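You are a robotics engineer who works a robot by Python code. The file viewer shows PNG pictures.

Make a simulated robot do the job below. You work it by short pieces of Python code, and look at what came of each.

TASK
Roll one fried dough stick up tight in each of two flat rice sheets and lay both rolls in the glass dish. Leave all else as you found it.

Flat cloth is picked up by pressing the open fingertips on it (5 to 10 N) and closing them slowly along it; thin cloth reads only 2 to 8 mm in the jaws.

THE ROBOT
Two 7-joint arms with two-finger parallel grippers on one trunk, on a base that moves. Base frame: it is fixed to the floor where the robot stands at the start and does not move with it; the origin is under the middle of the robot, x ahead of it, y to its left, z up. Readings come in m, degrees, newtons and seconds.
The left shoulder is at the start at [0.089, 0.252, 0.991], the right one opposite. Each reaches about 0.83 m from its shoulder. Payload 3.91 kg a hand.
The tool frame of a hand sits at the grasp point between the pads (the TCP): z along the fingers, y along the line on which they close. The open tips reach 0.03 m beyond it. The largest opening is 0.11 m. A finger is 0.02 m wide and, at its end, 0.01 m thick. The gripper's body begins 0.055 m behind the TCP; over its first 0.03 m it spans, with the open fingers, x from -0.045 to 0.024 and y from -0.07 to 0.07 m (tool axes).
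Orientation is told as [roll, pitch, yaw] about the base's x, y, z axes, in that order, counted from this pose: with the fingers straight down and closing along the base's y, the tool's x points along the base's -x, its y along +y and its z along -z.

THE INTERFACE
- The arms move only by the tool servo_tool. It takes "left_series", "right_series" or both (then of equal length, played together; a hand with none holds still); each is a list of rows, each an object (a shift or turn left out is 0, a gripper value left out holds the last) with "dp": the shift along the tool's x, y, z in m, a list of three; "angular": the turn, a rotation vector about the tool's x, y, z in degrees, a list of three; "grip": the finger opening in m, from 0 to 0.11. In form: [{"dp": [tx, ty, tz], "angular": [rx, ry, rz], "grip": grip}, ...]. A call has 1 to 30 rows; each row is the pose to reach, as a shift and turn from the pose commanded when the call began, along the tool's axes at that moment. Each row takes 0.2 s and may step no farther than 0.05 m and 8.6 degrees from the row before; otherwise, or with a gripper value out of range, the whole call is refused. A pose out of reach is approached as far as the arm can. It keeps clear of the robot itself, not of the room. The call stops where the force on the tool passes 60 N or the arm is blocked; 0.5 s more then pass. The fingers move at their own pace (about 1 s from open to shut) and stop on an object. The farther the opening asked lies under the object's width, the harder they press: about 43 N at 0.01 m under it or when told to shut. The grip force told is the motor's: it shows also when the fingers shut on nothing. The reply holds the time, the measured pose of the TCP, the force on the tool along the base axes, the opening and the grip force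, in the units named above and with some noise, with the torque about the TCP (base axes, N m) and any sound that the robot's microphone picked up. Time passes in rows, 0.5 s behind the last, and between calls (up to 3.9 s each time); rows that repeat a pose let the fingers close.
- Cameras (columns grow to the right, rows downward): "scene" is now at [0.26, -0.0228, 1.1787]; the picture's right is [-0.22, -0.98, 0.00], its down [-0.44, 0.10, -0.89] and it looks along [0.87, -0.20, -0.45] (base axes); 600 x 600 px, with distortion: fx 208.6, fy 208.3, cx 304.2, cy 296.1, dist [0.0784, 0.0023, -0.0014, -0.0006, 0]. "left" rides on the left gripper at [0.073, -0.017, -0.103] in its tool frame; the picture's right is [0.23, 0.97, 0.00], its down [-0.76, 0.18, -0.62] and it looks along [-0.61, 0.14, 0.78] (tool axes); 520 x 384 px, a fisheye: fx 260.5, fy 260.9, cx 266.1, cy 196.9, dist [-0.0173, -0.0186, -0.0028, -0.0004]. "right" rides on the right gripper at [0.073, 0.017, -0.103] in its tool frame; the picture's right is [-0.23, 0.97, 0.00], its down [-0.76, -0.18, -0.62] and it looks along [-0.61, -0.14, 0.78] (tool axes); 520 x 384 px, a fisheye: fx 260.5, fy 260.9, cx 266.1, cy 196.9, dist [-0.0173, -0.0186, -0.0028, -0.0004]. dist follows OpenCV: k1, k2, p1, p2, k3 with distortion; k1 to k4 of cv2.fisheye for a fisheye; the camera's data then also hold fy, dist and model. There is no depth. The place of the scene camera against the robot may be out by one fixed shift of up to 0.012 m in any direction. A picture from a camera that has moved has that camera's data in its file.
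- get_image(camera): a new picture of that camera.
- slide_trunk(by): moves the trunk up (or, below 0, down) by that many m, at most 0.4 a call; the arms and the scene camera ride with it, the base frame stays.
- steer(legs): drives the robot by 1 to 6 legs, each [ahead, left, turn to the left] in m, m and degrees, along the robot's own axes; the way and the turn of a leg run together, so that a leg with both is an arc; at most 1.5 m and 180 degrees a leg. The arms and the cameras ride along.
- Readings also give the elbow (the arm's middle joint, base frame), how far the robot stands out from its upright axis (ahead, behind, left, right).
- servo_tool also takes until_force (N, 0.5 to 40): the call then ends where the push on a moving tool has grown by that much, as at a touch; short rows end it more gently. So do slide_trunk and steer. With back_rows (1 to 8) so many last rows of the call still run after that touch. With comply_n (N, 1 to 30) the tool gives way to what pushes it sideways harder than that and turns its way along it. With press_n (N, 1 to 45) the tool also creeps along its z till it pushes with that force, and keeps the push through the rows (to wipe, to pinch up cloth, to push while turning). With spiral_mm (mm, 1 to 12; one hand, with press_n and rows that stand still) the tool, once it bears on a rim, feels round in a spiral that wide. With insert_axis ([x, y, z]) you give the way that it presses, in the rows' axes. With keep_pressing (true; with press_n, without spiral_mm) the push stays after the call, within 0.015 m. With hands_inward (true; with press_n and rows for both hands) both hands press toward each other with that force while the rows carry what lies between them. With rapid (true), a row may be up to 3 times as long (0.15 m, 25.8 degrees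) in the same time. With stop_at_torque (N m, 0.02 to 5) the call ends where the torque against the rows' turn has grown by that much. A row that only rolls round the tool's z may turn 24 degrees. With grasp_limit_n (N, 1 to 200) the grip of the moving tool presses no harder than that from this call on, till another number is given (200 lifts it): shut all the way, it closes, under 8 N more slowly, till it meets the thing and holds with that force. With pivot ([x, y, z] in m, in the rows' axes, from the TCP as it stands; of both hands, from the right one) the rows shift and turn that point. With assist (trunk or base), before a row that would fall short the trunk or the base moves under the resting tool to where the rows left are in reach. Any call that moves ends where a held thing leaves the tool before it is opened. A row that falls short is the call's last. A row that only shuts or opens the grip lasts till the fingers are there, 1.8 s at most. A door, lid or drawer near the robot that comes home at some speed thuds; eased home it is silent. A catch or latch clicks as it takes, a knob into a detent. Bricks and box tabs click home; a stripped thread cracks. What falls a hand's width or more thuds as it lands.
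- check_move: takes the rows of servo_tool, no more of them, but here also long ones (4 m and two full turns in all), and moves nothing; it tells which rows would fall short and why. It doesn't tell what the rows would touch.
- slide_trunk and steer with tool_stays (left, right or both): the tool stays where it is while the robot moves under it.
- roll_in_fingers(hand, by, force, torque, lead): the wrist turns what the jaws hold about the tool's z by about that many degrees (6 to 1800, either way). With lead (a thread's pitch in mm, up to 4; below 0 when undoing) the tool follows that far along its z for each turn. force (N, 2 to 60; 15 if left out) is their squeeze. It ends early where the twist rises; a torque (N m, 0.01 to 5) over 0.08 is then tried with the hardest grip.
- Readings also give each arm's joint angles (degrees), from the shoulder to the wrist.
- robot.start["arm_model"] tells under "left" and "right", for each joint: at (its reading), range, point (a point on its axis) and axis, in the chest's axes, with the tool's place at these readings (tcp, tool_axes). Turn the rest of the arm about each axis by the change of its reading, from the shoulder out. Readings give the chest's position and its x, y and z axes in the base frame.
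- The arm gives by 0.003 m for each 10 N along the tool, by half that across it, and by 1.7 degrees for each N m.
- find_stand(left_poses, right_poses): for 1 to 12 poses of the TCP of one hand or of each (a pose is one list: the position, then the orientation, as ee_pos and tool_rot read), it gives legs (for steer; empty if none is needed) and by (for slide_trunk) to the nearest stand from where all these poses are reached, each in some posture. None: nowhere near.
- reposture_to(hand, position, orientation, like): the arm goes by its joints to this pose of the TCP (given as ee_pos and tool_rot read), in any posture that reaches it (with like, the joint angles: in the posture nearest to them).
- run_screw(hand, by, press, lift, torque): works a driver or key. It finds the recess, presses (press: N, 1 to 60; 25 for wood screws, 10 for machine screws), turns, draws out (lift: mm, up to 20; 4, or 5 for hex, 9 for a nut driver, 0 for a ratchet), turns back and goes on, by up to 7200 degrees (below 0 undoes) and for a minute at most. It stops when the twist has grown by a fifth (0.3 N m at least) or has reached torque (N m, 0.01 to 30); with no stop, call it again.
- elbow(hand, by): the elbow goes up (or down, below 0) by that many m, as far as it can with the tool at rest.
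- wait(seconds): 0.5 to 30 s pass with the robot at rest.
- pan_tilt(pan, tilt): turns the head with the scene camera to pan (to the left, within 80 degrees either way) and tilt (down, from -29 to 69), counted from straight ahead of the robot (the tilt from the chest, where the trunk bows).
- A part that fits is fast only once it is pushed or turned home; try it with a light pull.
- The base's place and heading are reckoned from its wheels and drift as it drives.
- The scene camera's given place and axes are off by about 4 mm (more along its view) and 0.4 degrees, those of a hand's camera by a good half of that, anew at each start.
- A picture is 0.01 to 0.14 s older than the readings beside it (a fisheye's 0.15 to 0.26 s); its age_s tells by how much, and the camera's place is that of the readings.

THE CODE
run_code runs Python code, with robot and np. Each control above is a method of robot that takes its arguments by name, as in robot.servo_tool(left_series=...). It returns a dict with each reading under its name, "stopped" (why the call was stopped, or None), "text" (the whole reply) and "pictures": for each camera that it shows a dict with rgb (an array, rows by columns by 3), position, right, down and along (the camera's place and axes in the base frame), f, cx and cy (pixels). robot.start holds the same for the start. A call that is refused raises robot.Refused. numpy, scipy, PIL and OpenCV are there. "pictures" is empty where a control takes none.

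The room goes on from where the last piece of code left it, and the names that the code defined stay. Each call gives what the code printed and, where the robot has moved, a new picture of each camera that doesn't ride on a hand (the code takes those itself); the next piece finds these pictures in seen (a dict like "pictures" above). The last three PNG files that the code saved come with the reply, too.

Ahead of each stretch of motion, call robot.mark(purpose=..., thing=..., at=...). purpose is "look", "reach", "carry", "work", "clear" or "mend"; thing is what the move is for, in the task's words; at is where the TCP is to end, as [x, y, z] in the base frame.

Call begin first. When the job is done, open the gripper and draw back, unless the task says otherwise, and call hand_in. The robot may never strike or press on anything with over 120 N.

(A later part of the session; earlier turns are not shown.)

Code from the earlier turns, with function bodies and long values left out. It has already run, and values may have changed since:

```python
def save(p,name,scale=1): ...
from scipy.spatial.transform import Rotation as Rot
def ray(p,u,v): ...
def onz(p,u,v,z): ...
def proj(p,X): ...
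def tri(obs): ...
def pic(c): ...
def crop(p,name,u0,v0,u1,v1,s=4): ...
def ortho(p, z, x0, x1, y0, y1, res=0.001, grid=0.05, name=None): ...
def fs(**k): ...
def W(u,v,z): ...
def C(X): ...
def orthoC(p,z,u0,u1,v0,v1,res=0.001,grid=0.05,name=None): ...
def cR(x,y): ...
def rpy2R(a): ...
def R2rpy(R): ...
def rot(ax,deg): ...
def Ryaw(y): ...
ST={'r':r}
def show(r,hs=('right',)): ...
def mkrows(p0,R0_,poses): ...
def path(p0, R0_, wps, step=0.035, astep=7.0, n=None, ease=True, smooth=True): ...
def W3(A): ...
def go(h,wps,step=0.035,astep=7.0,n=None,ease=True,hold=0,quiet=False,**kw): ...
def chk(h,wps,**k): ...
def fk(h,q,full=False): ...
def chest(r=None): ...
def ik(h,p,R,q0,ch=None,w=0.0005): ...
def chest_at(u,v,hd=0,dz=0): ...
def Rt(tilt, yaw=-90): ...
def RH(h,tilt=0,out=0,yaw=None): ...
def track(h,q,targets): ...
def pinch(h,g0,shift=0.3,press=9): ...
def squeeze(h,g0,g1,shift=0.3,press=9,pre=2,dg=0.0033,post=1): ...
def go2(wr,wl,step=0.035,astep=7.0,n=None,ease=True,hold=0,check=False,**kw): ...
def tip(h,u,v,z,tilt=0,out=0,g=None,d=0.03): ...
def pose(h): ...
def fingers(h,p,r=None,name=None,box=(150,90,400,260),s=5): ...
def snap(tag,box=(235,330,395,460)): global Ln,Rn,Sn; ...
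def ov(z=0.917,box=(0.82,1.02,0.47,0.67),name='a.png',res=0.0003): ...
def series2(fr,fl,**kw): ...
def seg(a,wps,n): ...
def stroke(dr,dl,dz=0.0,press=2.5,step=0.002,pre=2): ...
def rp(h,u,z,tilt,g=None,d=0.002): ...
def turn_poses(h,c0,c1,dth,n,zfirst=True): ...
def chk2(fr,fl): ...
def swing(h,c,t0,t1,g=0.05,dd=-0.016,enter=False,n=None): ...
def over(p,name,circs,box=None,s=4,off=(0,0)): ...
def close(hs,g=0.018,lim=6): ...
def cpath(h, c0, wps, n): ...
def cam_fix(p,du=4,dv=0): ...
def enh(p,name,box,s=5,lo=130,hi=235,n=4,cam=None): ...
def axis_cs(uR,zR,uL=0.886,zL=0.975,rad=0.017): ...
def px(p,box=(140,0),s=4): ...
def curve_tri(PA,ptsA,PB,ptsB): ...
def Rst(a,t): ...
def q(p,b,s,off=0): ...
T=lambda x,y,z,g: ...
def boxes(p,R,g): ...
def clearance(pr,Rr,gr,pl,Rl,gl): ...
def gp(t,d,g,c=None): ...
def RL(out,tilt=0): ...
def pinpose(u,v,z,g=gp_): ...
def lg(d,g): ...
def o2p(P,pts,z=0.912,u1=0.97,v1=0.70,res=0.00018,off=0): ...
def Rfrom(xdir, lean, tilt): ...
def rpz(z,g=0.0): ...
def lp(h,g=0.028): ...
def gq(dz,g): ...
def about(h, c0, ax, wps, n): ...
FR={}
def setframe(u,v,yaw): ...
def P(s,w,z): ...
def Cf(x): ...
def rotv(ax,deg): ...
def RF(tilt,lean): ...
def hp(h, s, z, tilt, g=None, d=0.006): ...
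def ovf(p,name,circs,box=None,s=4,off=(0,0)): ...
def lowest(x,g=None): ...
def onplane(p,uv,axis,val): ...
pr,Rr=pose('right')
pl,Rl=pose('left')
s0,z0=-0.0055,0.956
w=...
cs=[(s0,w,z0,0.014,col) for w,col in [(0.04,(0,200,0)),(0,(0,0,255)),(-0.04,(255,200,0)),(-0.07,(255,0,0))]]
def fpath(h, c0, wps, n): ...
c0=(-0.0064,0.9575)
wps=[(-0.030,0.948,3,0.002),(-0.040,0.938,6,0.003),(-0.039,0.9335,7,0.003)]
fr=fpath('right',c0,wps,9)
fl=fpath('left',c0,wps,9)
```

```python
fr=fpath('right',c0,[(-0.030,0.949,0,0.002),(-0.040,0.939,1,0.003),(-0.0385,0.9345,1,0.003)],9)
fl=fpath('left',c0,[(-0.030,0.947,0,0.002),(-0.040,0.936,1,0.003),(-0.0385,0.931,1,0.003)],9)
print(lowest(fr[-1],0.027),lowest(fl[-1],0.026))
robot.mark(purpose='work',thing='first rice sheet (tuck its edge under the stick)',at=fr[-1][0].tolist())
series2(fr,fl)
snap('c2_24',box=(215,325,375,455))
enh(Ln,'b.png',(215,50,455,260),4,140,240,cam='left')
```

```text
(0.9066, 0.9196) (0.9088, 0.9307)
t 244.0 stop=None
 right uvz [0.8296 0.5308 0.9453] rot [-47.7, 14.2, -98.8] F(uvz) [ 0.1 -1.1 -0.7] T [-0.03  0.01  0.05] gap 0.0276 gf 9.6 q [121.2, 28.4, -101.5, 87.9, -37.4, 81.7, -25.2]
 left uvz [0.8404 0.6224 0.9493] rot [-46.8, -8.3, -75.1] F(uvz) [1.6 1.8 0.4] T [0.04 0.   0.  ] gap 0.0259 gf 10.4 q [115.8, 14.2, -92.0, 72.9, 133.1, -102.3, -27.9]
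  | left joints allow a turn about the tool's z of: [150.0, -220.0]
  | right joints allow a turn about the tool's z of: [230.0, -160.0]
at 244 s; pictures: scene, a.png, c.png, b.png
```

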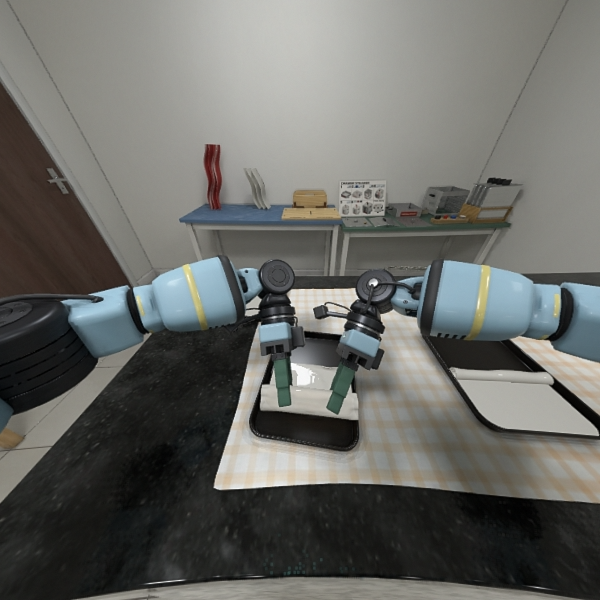

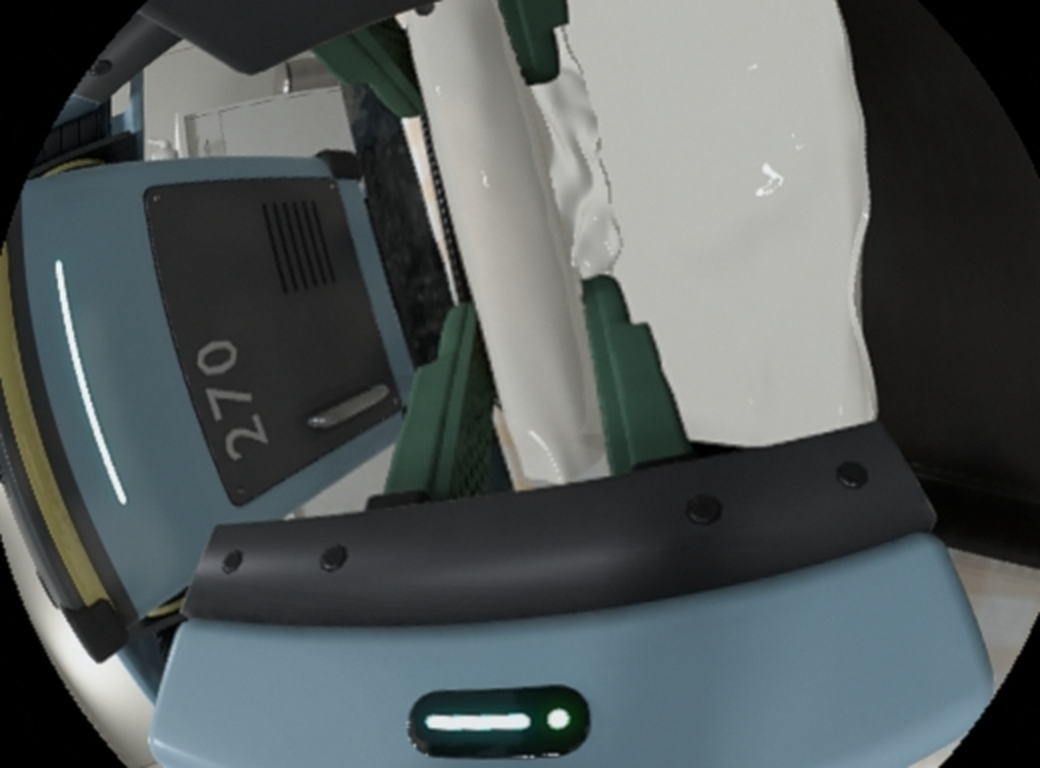

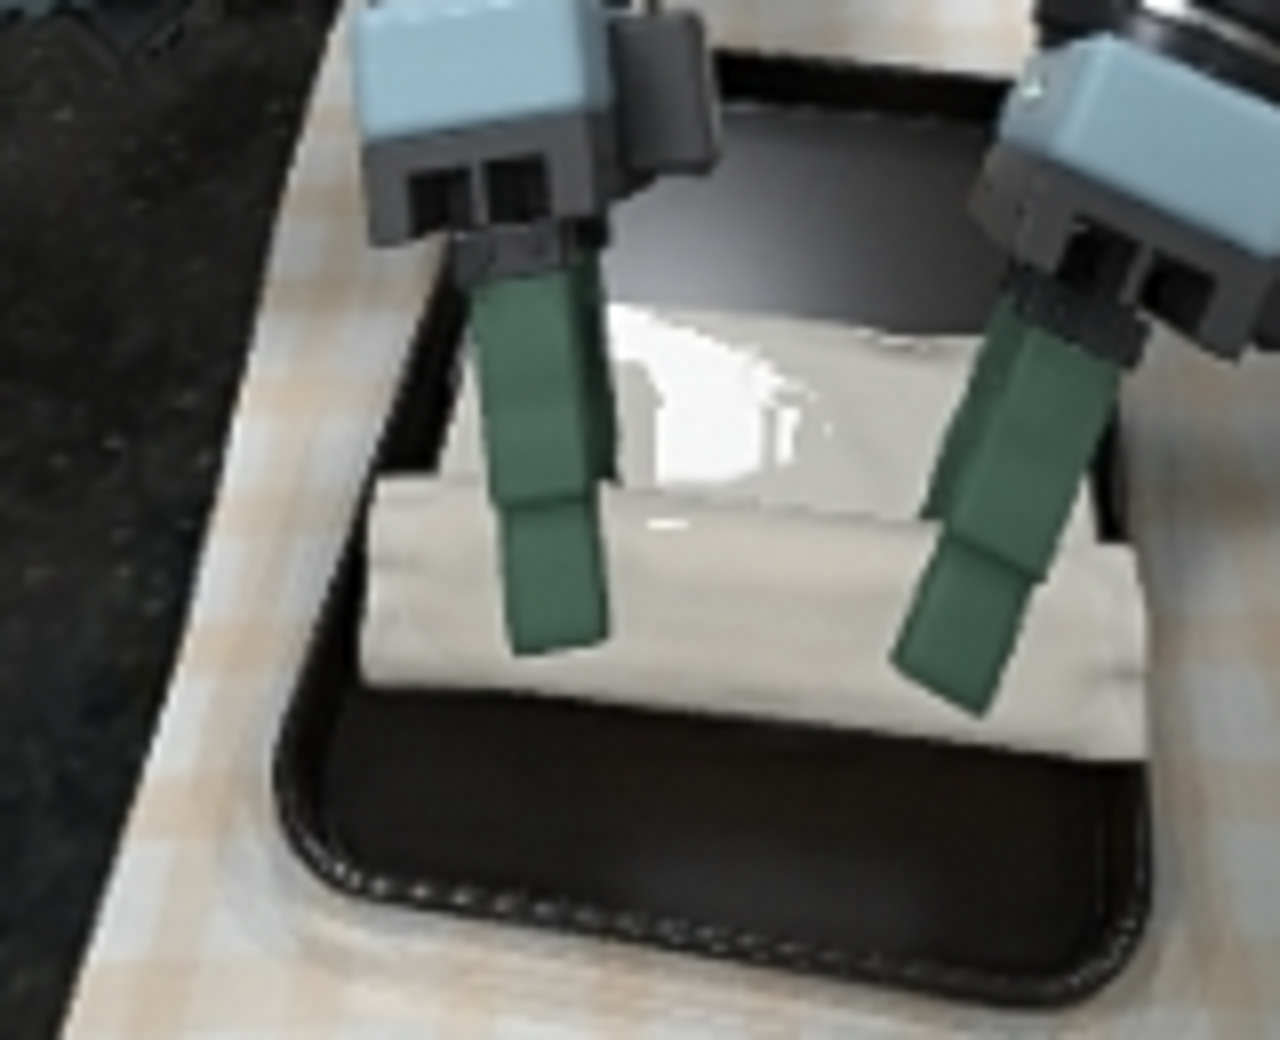

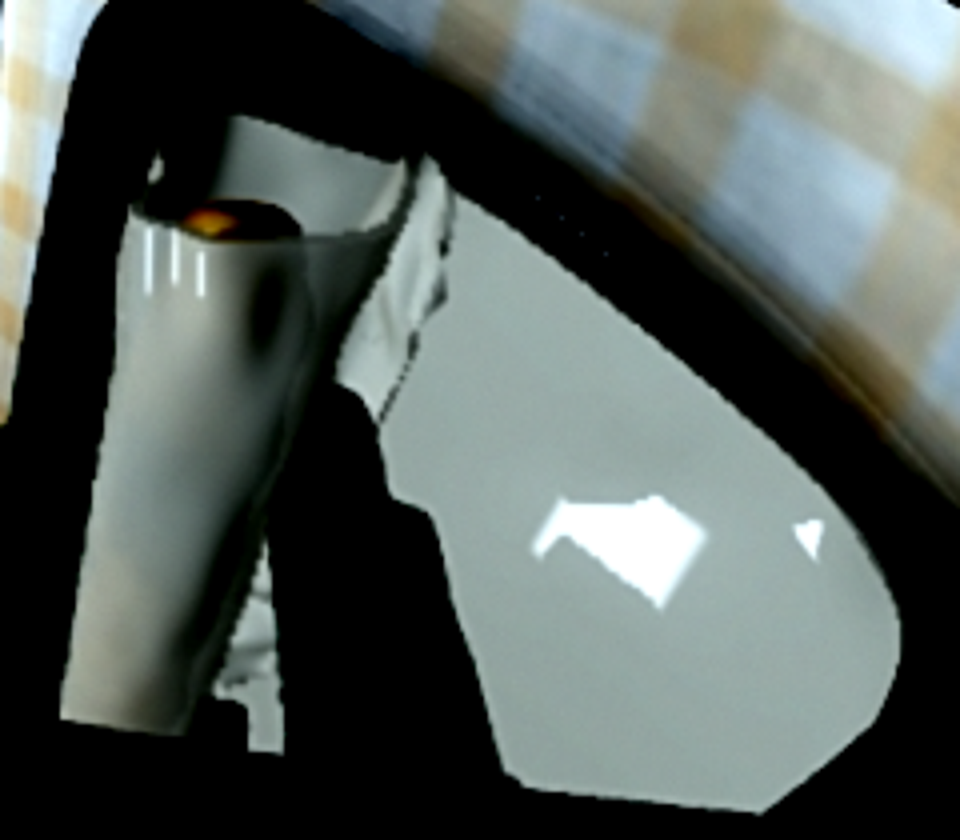

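```python
HW={'right':(-0.039,21),'left':(0.043,-12)}
def swingf(h,c,t0,t1,g0,g=0.048,d1=0.005,n=None,c1=None,dd=-0.017,keep=1):
    # open with the lower finger nearly still, draw off, swing round the axis, go in again
    p0,R0_=pose(h);c1=c1 or c
    up=-R0_[:,1]*np.sign(t0)*keep;ga=min(g,g0+0.012)
    f=[(p0+up*(ga-g0-0.003)/2,R0_,ga)]
    sg=np.sign(t1-t0)
    cm=((c[0]+c1[0])/2,(c[1]+c1[1])/2)
    w=[(f[0][0]-0.014*R0_[:,2],R0_,g),hp(h,c[0],c[1],t0+sg*18,g,dd),hp(h,*cm,(t0+t1)/2,g,dd-0.002),hp(h,c1[0],c1[1],t1-sg*6,g,dd+0.003),hp(h,c1[0],c1[1],t1,g,d1)]
    return f+path2(f[0],w,n or int(abs(t1-t0)/8)+5)
def path2(a,wps,n): return path(a[0],a[1],wps,step=0.008,astep=7.5,n=n,ease=False)
def maxstep(h,f):
    p,R=pose(h);m=[0,0]
    for x in f:
        m=[max(m[0],np.linalg.norm(x[0]-p)),max(m[1],np.degrees(Rot.from_matrix(R.T@x[1]).magnitude()))];p,R=x[0],x[1]
    return np.round(m,3)
c=(-0.0385,0.933)
fr=swingf('right',c,46,-32,0.0276);print(maxstep('right',fr),[lowest(x)[0] for x in fr]);
pl,Rl=pose('left');print(min(clearance(*x,pl,Rl,0.026) for x in fr[::2]))
chk2(fr,None)
robot.mark(purpose='work',thing='first roll (wind it up)',at=fr[-1][0].tolist())
series2(fr+[(fr[-1][0],fr[-1][1],0.012)],None,grasp_limit_n=9)
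snap('c2_25',box=(215,325,375,455))
```

```text
[0.01  7.447] [0.9051, 0.9071, 0.9127, 0.9205, 0.928, 0.9338, 0.9395, 0.9443, 0.9471, 0.9414, 0.9355, 0.9297, 0.9244, 0.9168, 0.9077]
(np.float64(0.0125), 2, 1)
every row is in reach
t 248.9 stop=None
 right uvz [0.8058 0.529  0.9517] rot [33.2, 17.7, -72.6] F(uvz) [-3.1 -0.1  0. ] T [-0.03  0.08  0.11] gap 0.0389 gf 7.6 q [142.9, 31.8, -115.5, 139.9, -126.7, 61.1, 31.0]
 left uvz [0.8419 0.6237 0.9489] rot [-46.7, -8.5, -74.9] F(uvz) [3.6 0.9 0.9] T [ 0.02 -0.06  0.08] gap 0.0259 gf 10.2 q [116.1, 14.4, -91.8, 73.0, 133.2, -102.3, -27.7]
  | right joints allow a turn about the tool's z of: [190.0, -230.0]
at 249 s; pictures: scene, a.png, b.png, c.png
```

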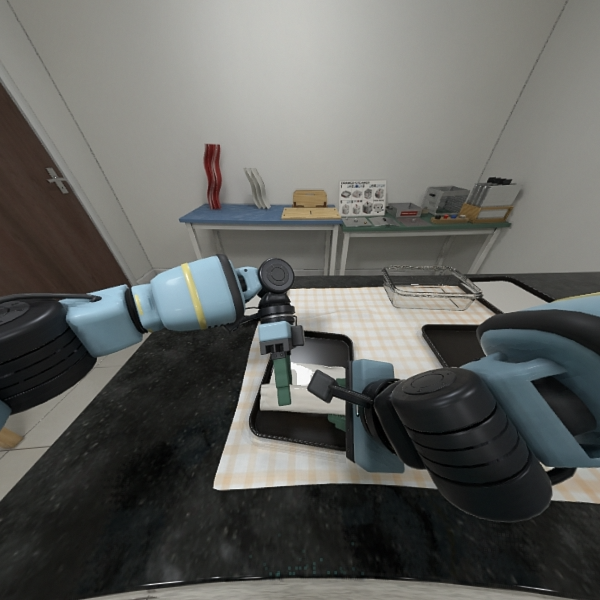

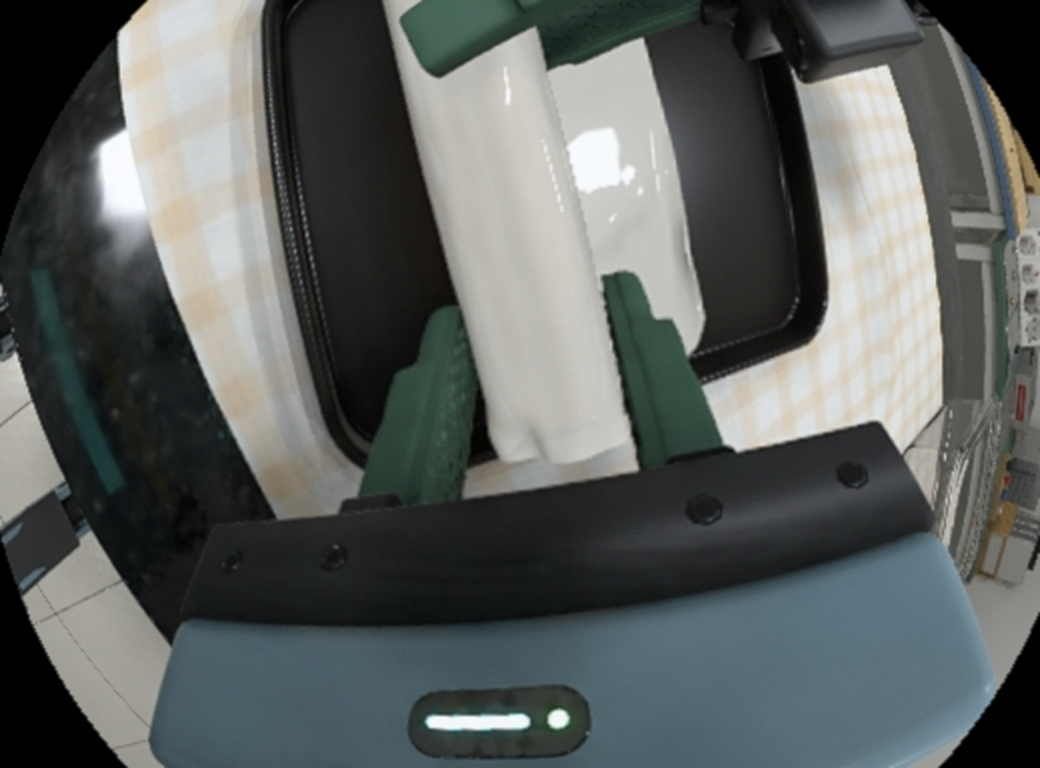

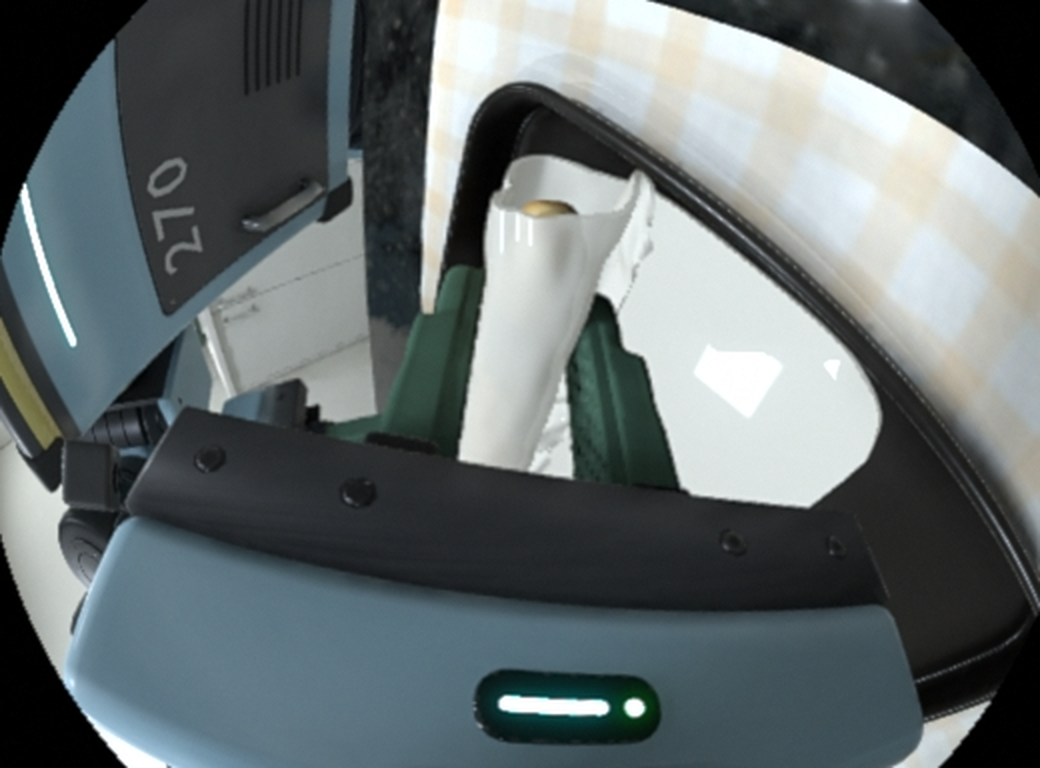

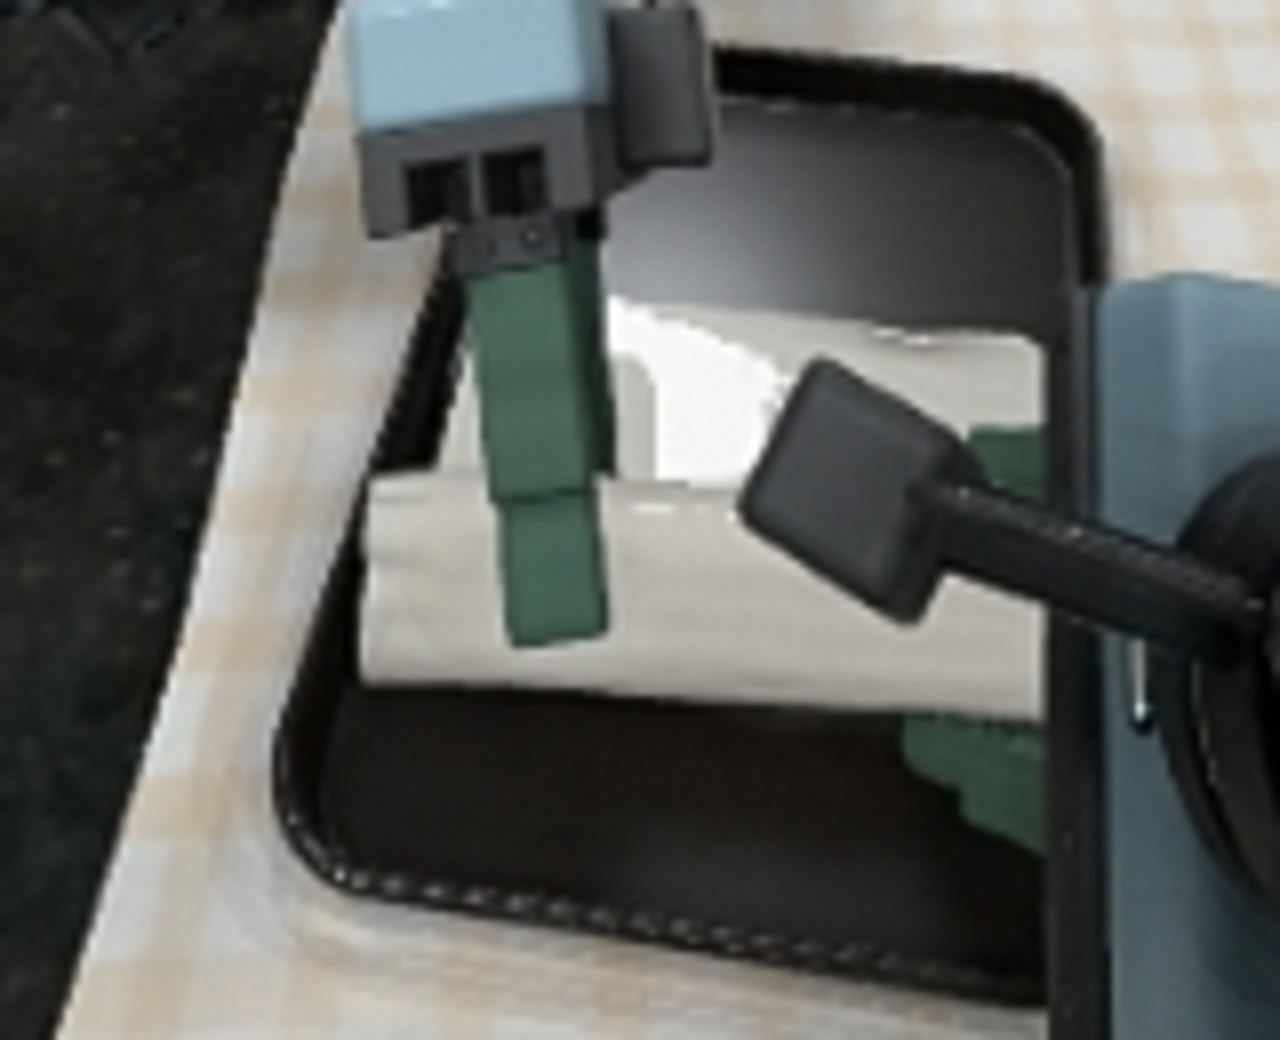

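```python
fl=swingf('left',c,46,-32,0.0259,d1=0.006);print(maxstep('left',fl),[lowest(x)[0] for x in fl]);
pr,Rr=pose('right');print(min(clearance(pr,Rr,0.039,*x) for x in fl[::2]))
chk2(None,fl)
robot.mark(purpose='work',thing='first roll (wind it up)',at=fl[-1][0].tolist())
series2(None,fl+[(fl[-1][0],fl[-1][1],0.012)],grasp_limit_n=9)
snap('c2_26',box=(215,325,375,455))
wps=[(-0.034,0.929,22),(-0.028,0.929,48),(-0.024,0.9335,72)]
fr=fpath('right',c,wps,11);fl=fpath('left',c,wps,11)
print([lowest(x,0.039) for x in fr[::2]],[lowest(x,0.039) for x in fl[::2]]);chk2(fr,fl)
```

```text
[0.01 7.47] [0.909, 0.9108, 0.9163, 0.9228, 0.9292, 0.935, 0.9409, 0.9457, 0.9486, 0.9429, 0.9369, 0.9311, 0.9256, 0.9177, 0.9081]
(np.float64(0.0146), 2, 0)
every row is in reach
t 253.4 stop=None
 right uvz [0.8058 0.5289 0.9519] rot [33.4, 17.7, -72.9] F(uvz) [-0.2  0.6  0.2] T [-0.02  0.   -0.01] gap 0.0388 gf 7.7 q [142.1, 31.6, -115.8, 139.8, -127.7, 61.3, 31.6]
 left uvz [0.8153 0.6259 0.9548] rot [32.5, -10.1, -90.4] F(uvz) [-0.3  0.7  0.4] T [0.   0.   0.03] gap 0.0383 gf 10.7 q [130.4, 28.1, -102.2, 133.7, 58.6, -72.6, 14.1]
  | left joints allow a turn about the tool's z of: [210.0, -190.0]
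[(0.91, 0.9517), (0.9124, 0.9669), (0.919, 0.986), (0.9111, 0.9642), (0.9072, 0.9454), (0.9065, 0.9316)] [(0.913, 0.9662), (0.9155, 0.9824), (0.9221, 1.0023), (0.9138, 0.9796), (0.9094, 0.9591), (0.9081, 0.9434)]
every row is in reach
at 253 s; pictures: scene, a.png, b.png, c.png
```

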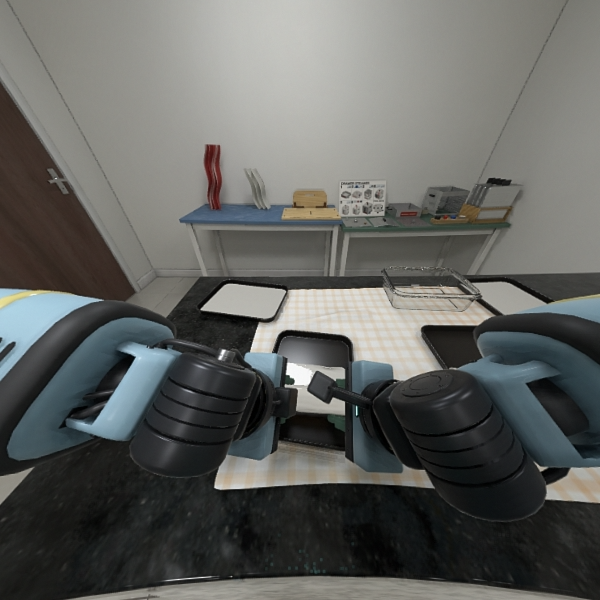

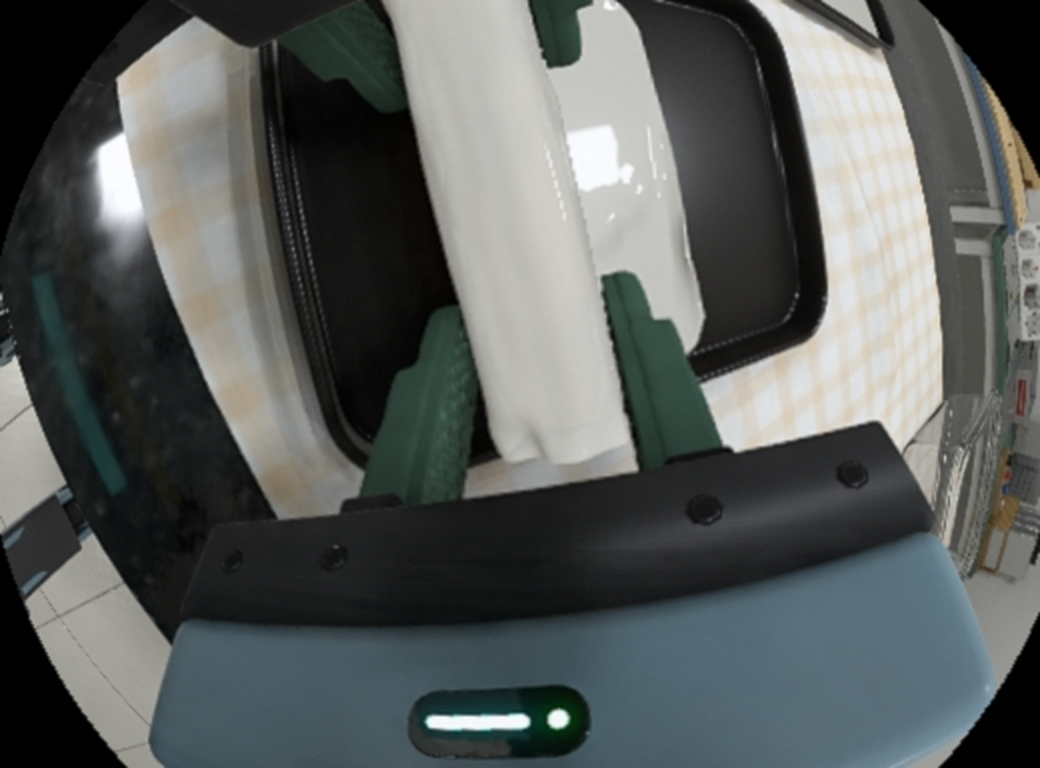

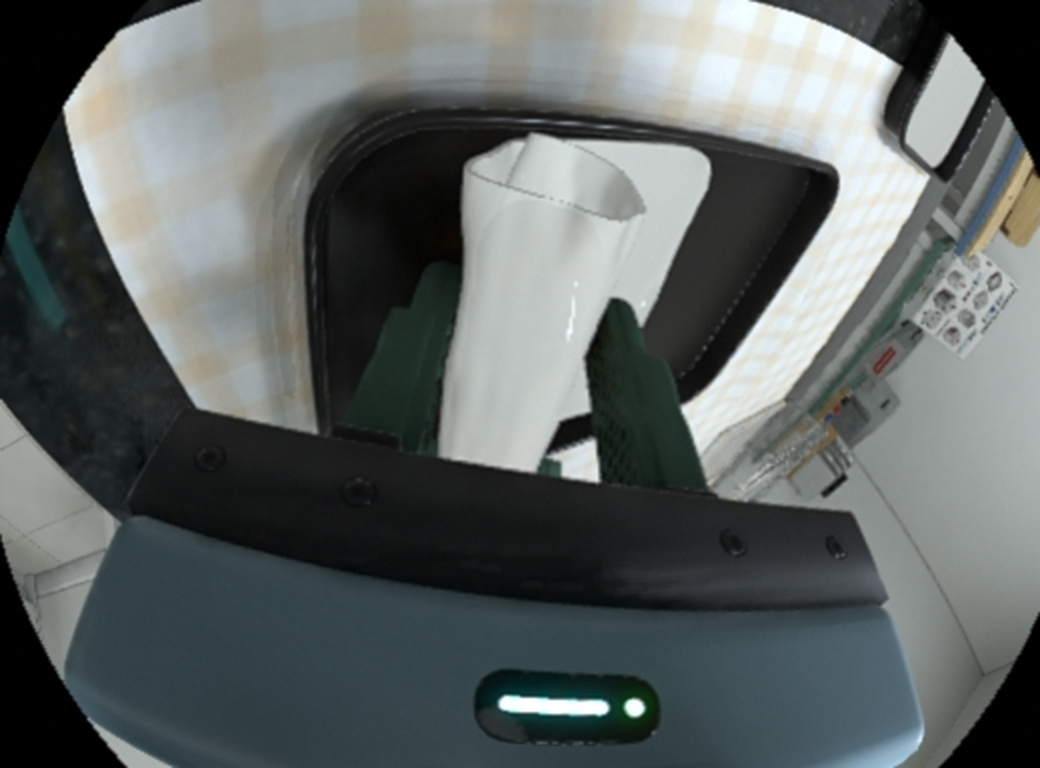

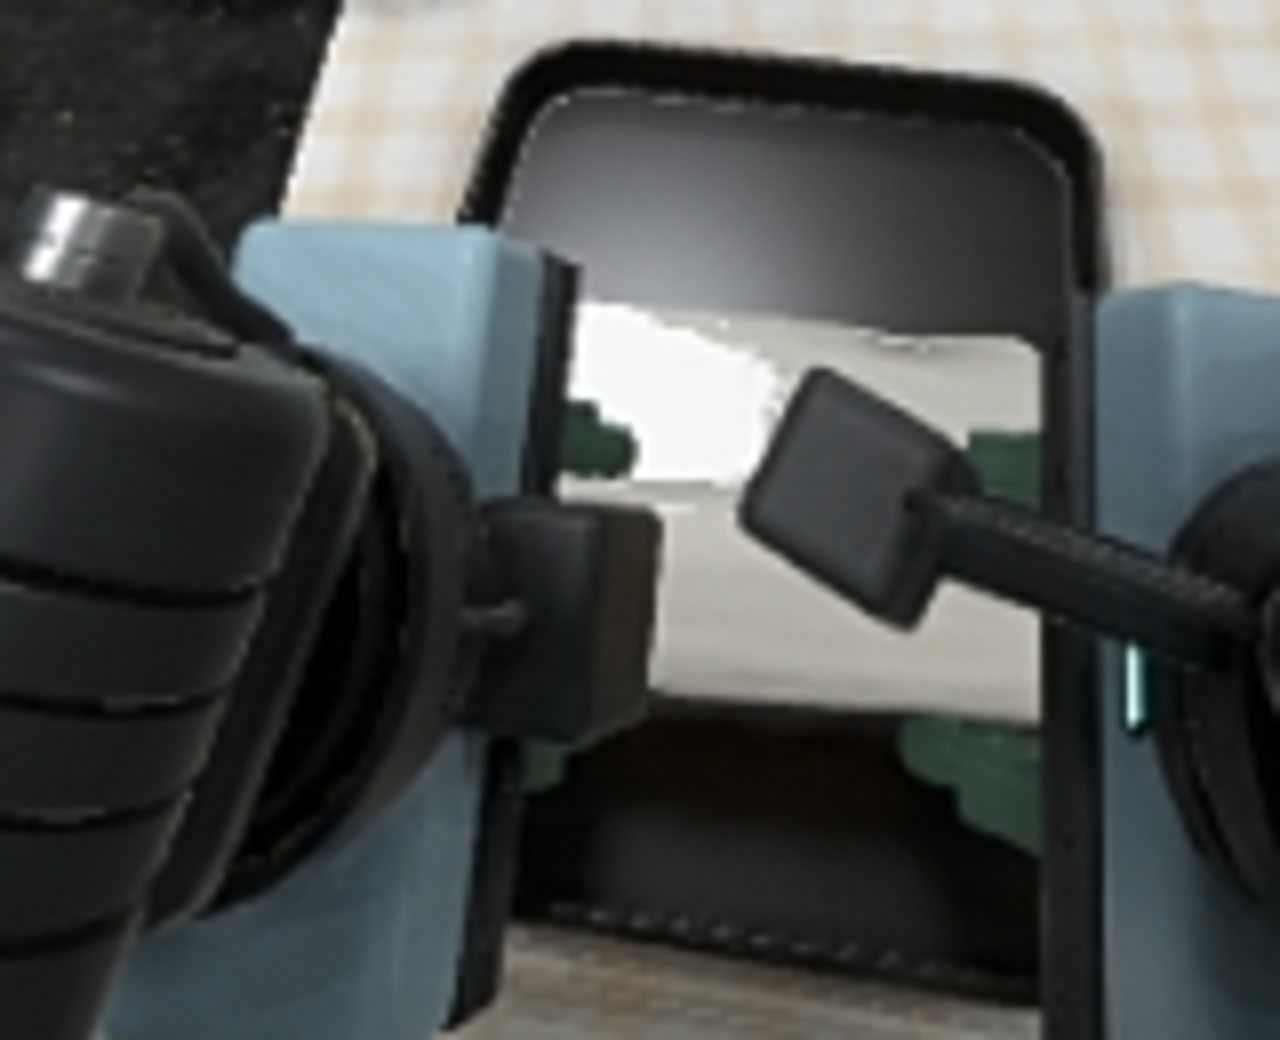

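```python
wps=[(-0.034,0.9305,22),(-0.029,0.931,48),(-0.025,0.934,72)]
fr=fpath('right',c,wps,11);fl=fpath('left',c,wps,11)
robot.mark(purpose='work',thing='first roll (wind it up)',at=fr[-1][0].tolist())
series2(fr,fl)
snap('c2_27',box=(215,325,375,455))
enh(Ln,'b.png',(205,50,445,260),4,130,240,cam='left')
```

```text
t 256.2 stop=None
 right uvz [0.8454 0.5245 0.9518] rot [-42.3, 15.8, -97.7] F(uvz) [ 0.1 -3.5 -0.6] T [-0.06 -0.02  0.05] gap 0.0384 gf 5.9 q [124.8, 28.5, -103.9, 87.8, -38.6, 79.6, -27.5]
 left uvz [0.8565 0.6195 0.9491] rot [-40.9, -9.7, -76.4] F(uvz) [0.6 3.4 0. ] T [ 0.06 -0.   -0.08] gap 0.0381 gf 9.0 q [118.2, 13.9, -93.5, 72.4, 130.6, -99.5, -31.1]
  | left joints allow a turn about the tool's z of: [150.0, -220.0]
  | right joints allow a turn about the tool's z of: [230.0, -160.0]
at 256 s; pictures: scene, a.png, c.png, b.png
```

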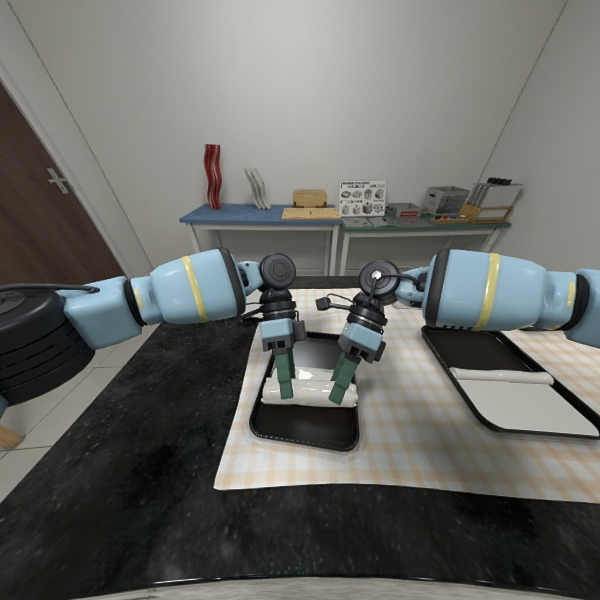

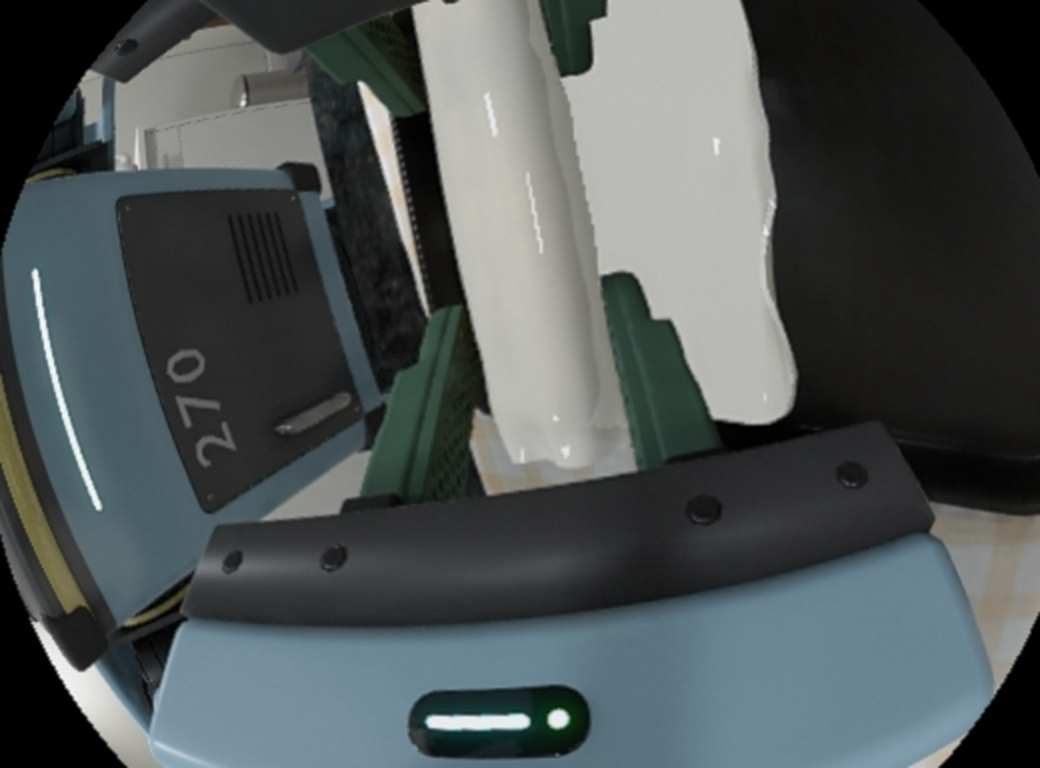

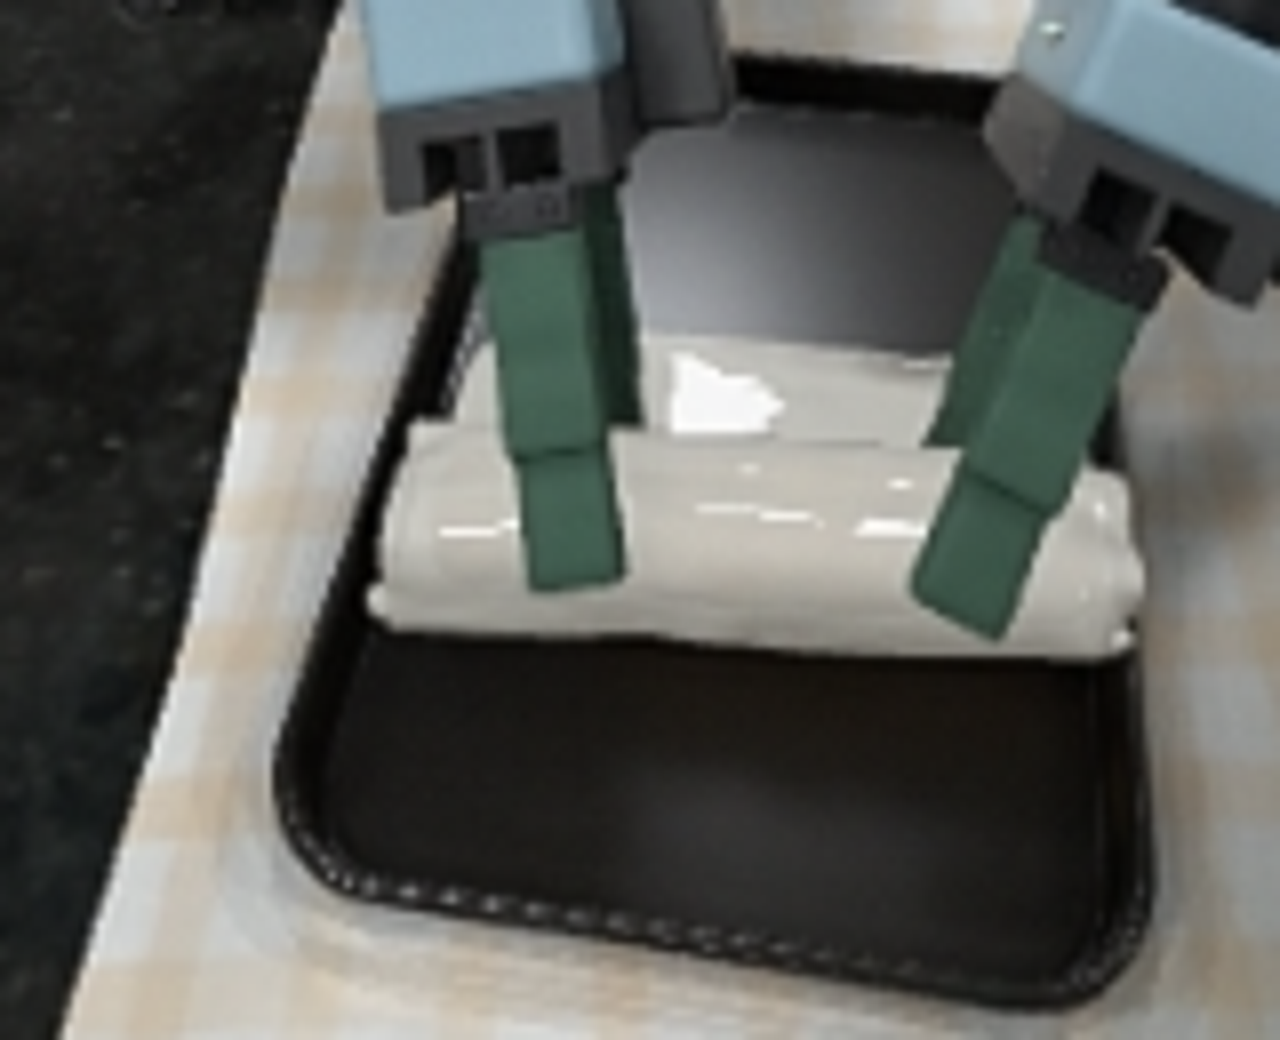

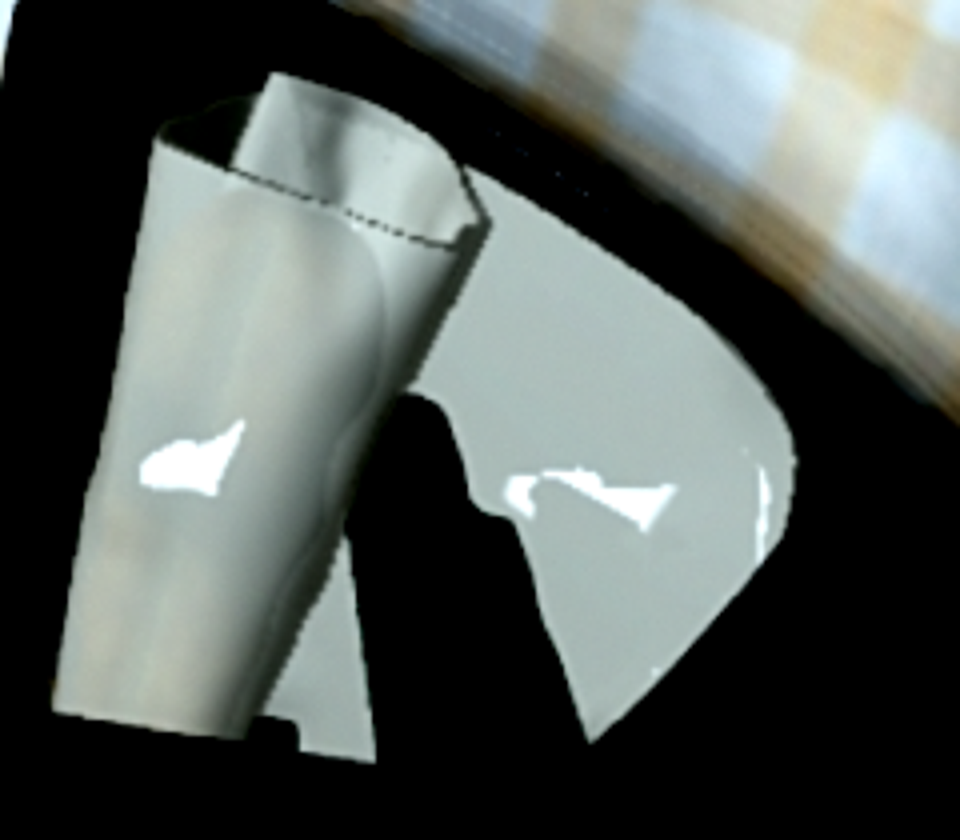

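```python
def half(hs,ht,c,c1,t0,t1,dth,g=0.052,d1=0.006,lim=10,run=True):
    # hs swings from t0 back to t1 while ht turns the roll by dth
    g0=ST['r'][hs+'_finger_gap'];fs=swingf(hs,c,t0,t1,g0,g,d1,c1=c1);n=len(fs)
    ser={hs:fs+[(fs[-1][0],fs[-1][1],0.012)]}
    if dth:
        ft=[pose(ht)]*2+fpath(ht,c,[((c[0]+c1[0])/2,min(c[1],c1[1])-0.003,dth/2),(c1[0],c1[1],dth)],n-3)
        ser[ht]=ft+[ft[-1]]*2
    else: ft=[pose(ht)]*n
    gt=ST['r'][ht+'_finger_gap']
    cl=min((clearance(*fs[k],*ft[min(k,len(ft)-1)][:2],gt) if hs=='right' else clearance(*ft[min(k,len(ft)-1)][:2],gt,*fs[k])) for k in range(0,n,2))
    print('clear',cl,'low',min(lowest(x)[0] for x in fs),min(lowest(x)[1] for x in fs),min(lowest(x,gt)[0] for x in ft),min(lowest(x,gt)[1] for x in ft),maxstep(hs,fs),maxstep(ht,ft))
    rows={h+'_series':mkrows(*pose(h),f) for h,f in ser.items()}
    t=robot.check_move(**rows)['text'];print(t[:300])
    if run and t.startswith('every'):
        robot.mark(purpose='work',thing=THING+' (wind it up)',at=(ft if dth else fs)[-1][0].tolist())
        r=robot.servo_tool(**rows,grasp_limit_n=lim);ST['r']=r;show(r,('right','left'))
THING='first roll'
c=(-0.025,0.934)
half('right','left',c,c,41,-35,0,g=0.05)
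snap('c2_28',box=(215,325,375,455))
half('left','right',c,(-0.014,0.938),40,-38,80,run=False)
```

```text
clear (np.float64(0.0168), 2, 1) low 0.9061 0.9361 0.9062 0.9408 [0.01  7.342] [0 0]
every row is in reach
t 261.4 stop=None
 right uvz [0.8159 0.53   0.9511] rot [37.0, 17.0, -71.1] F(uvz) [-0.7  0.6  0.1] T [-0.03 -0.01  0.08] gap 0.0361 gf 10.4 q [144.0, 30.1, -119.3, 139.4, -132.6, 60.1, 33.9]
 left uvz [0.8571 0.62   0.9482] rot [-40.8, -9.4, -76.2] F(uvz) [0.9 0.3 0.2] T [-0.02  0.05  0.02] gap 0.0377 gf 7.9 q [117.9, 13.8, -93.6, 72.2, 130.2, -99.4, -30.9]
  | right joints allow a turn about the tool's z of: [200.0, -240.0]
clear (np.float64(0.0129), 2, 0) low 0.9046 0.9431 0.9091 0.9304 [0.01  7.478] [4.000e-03 8.258e+00]
every row is in reach
at 261 s; pictures: scene, a.png, b.png, c.png
```

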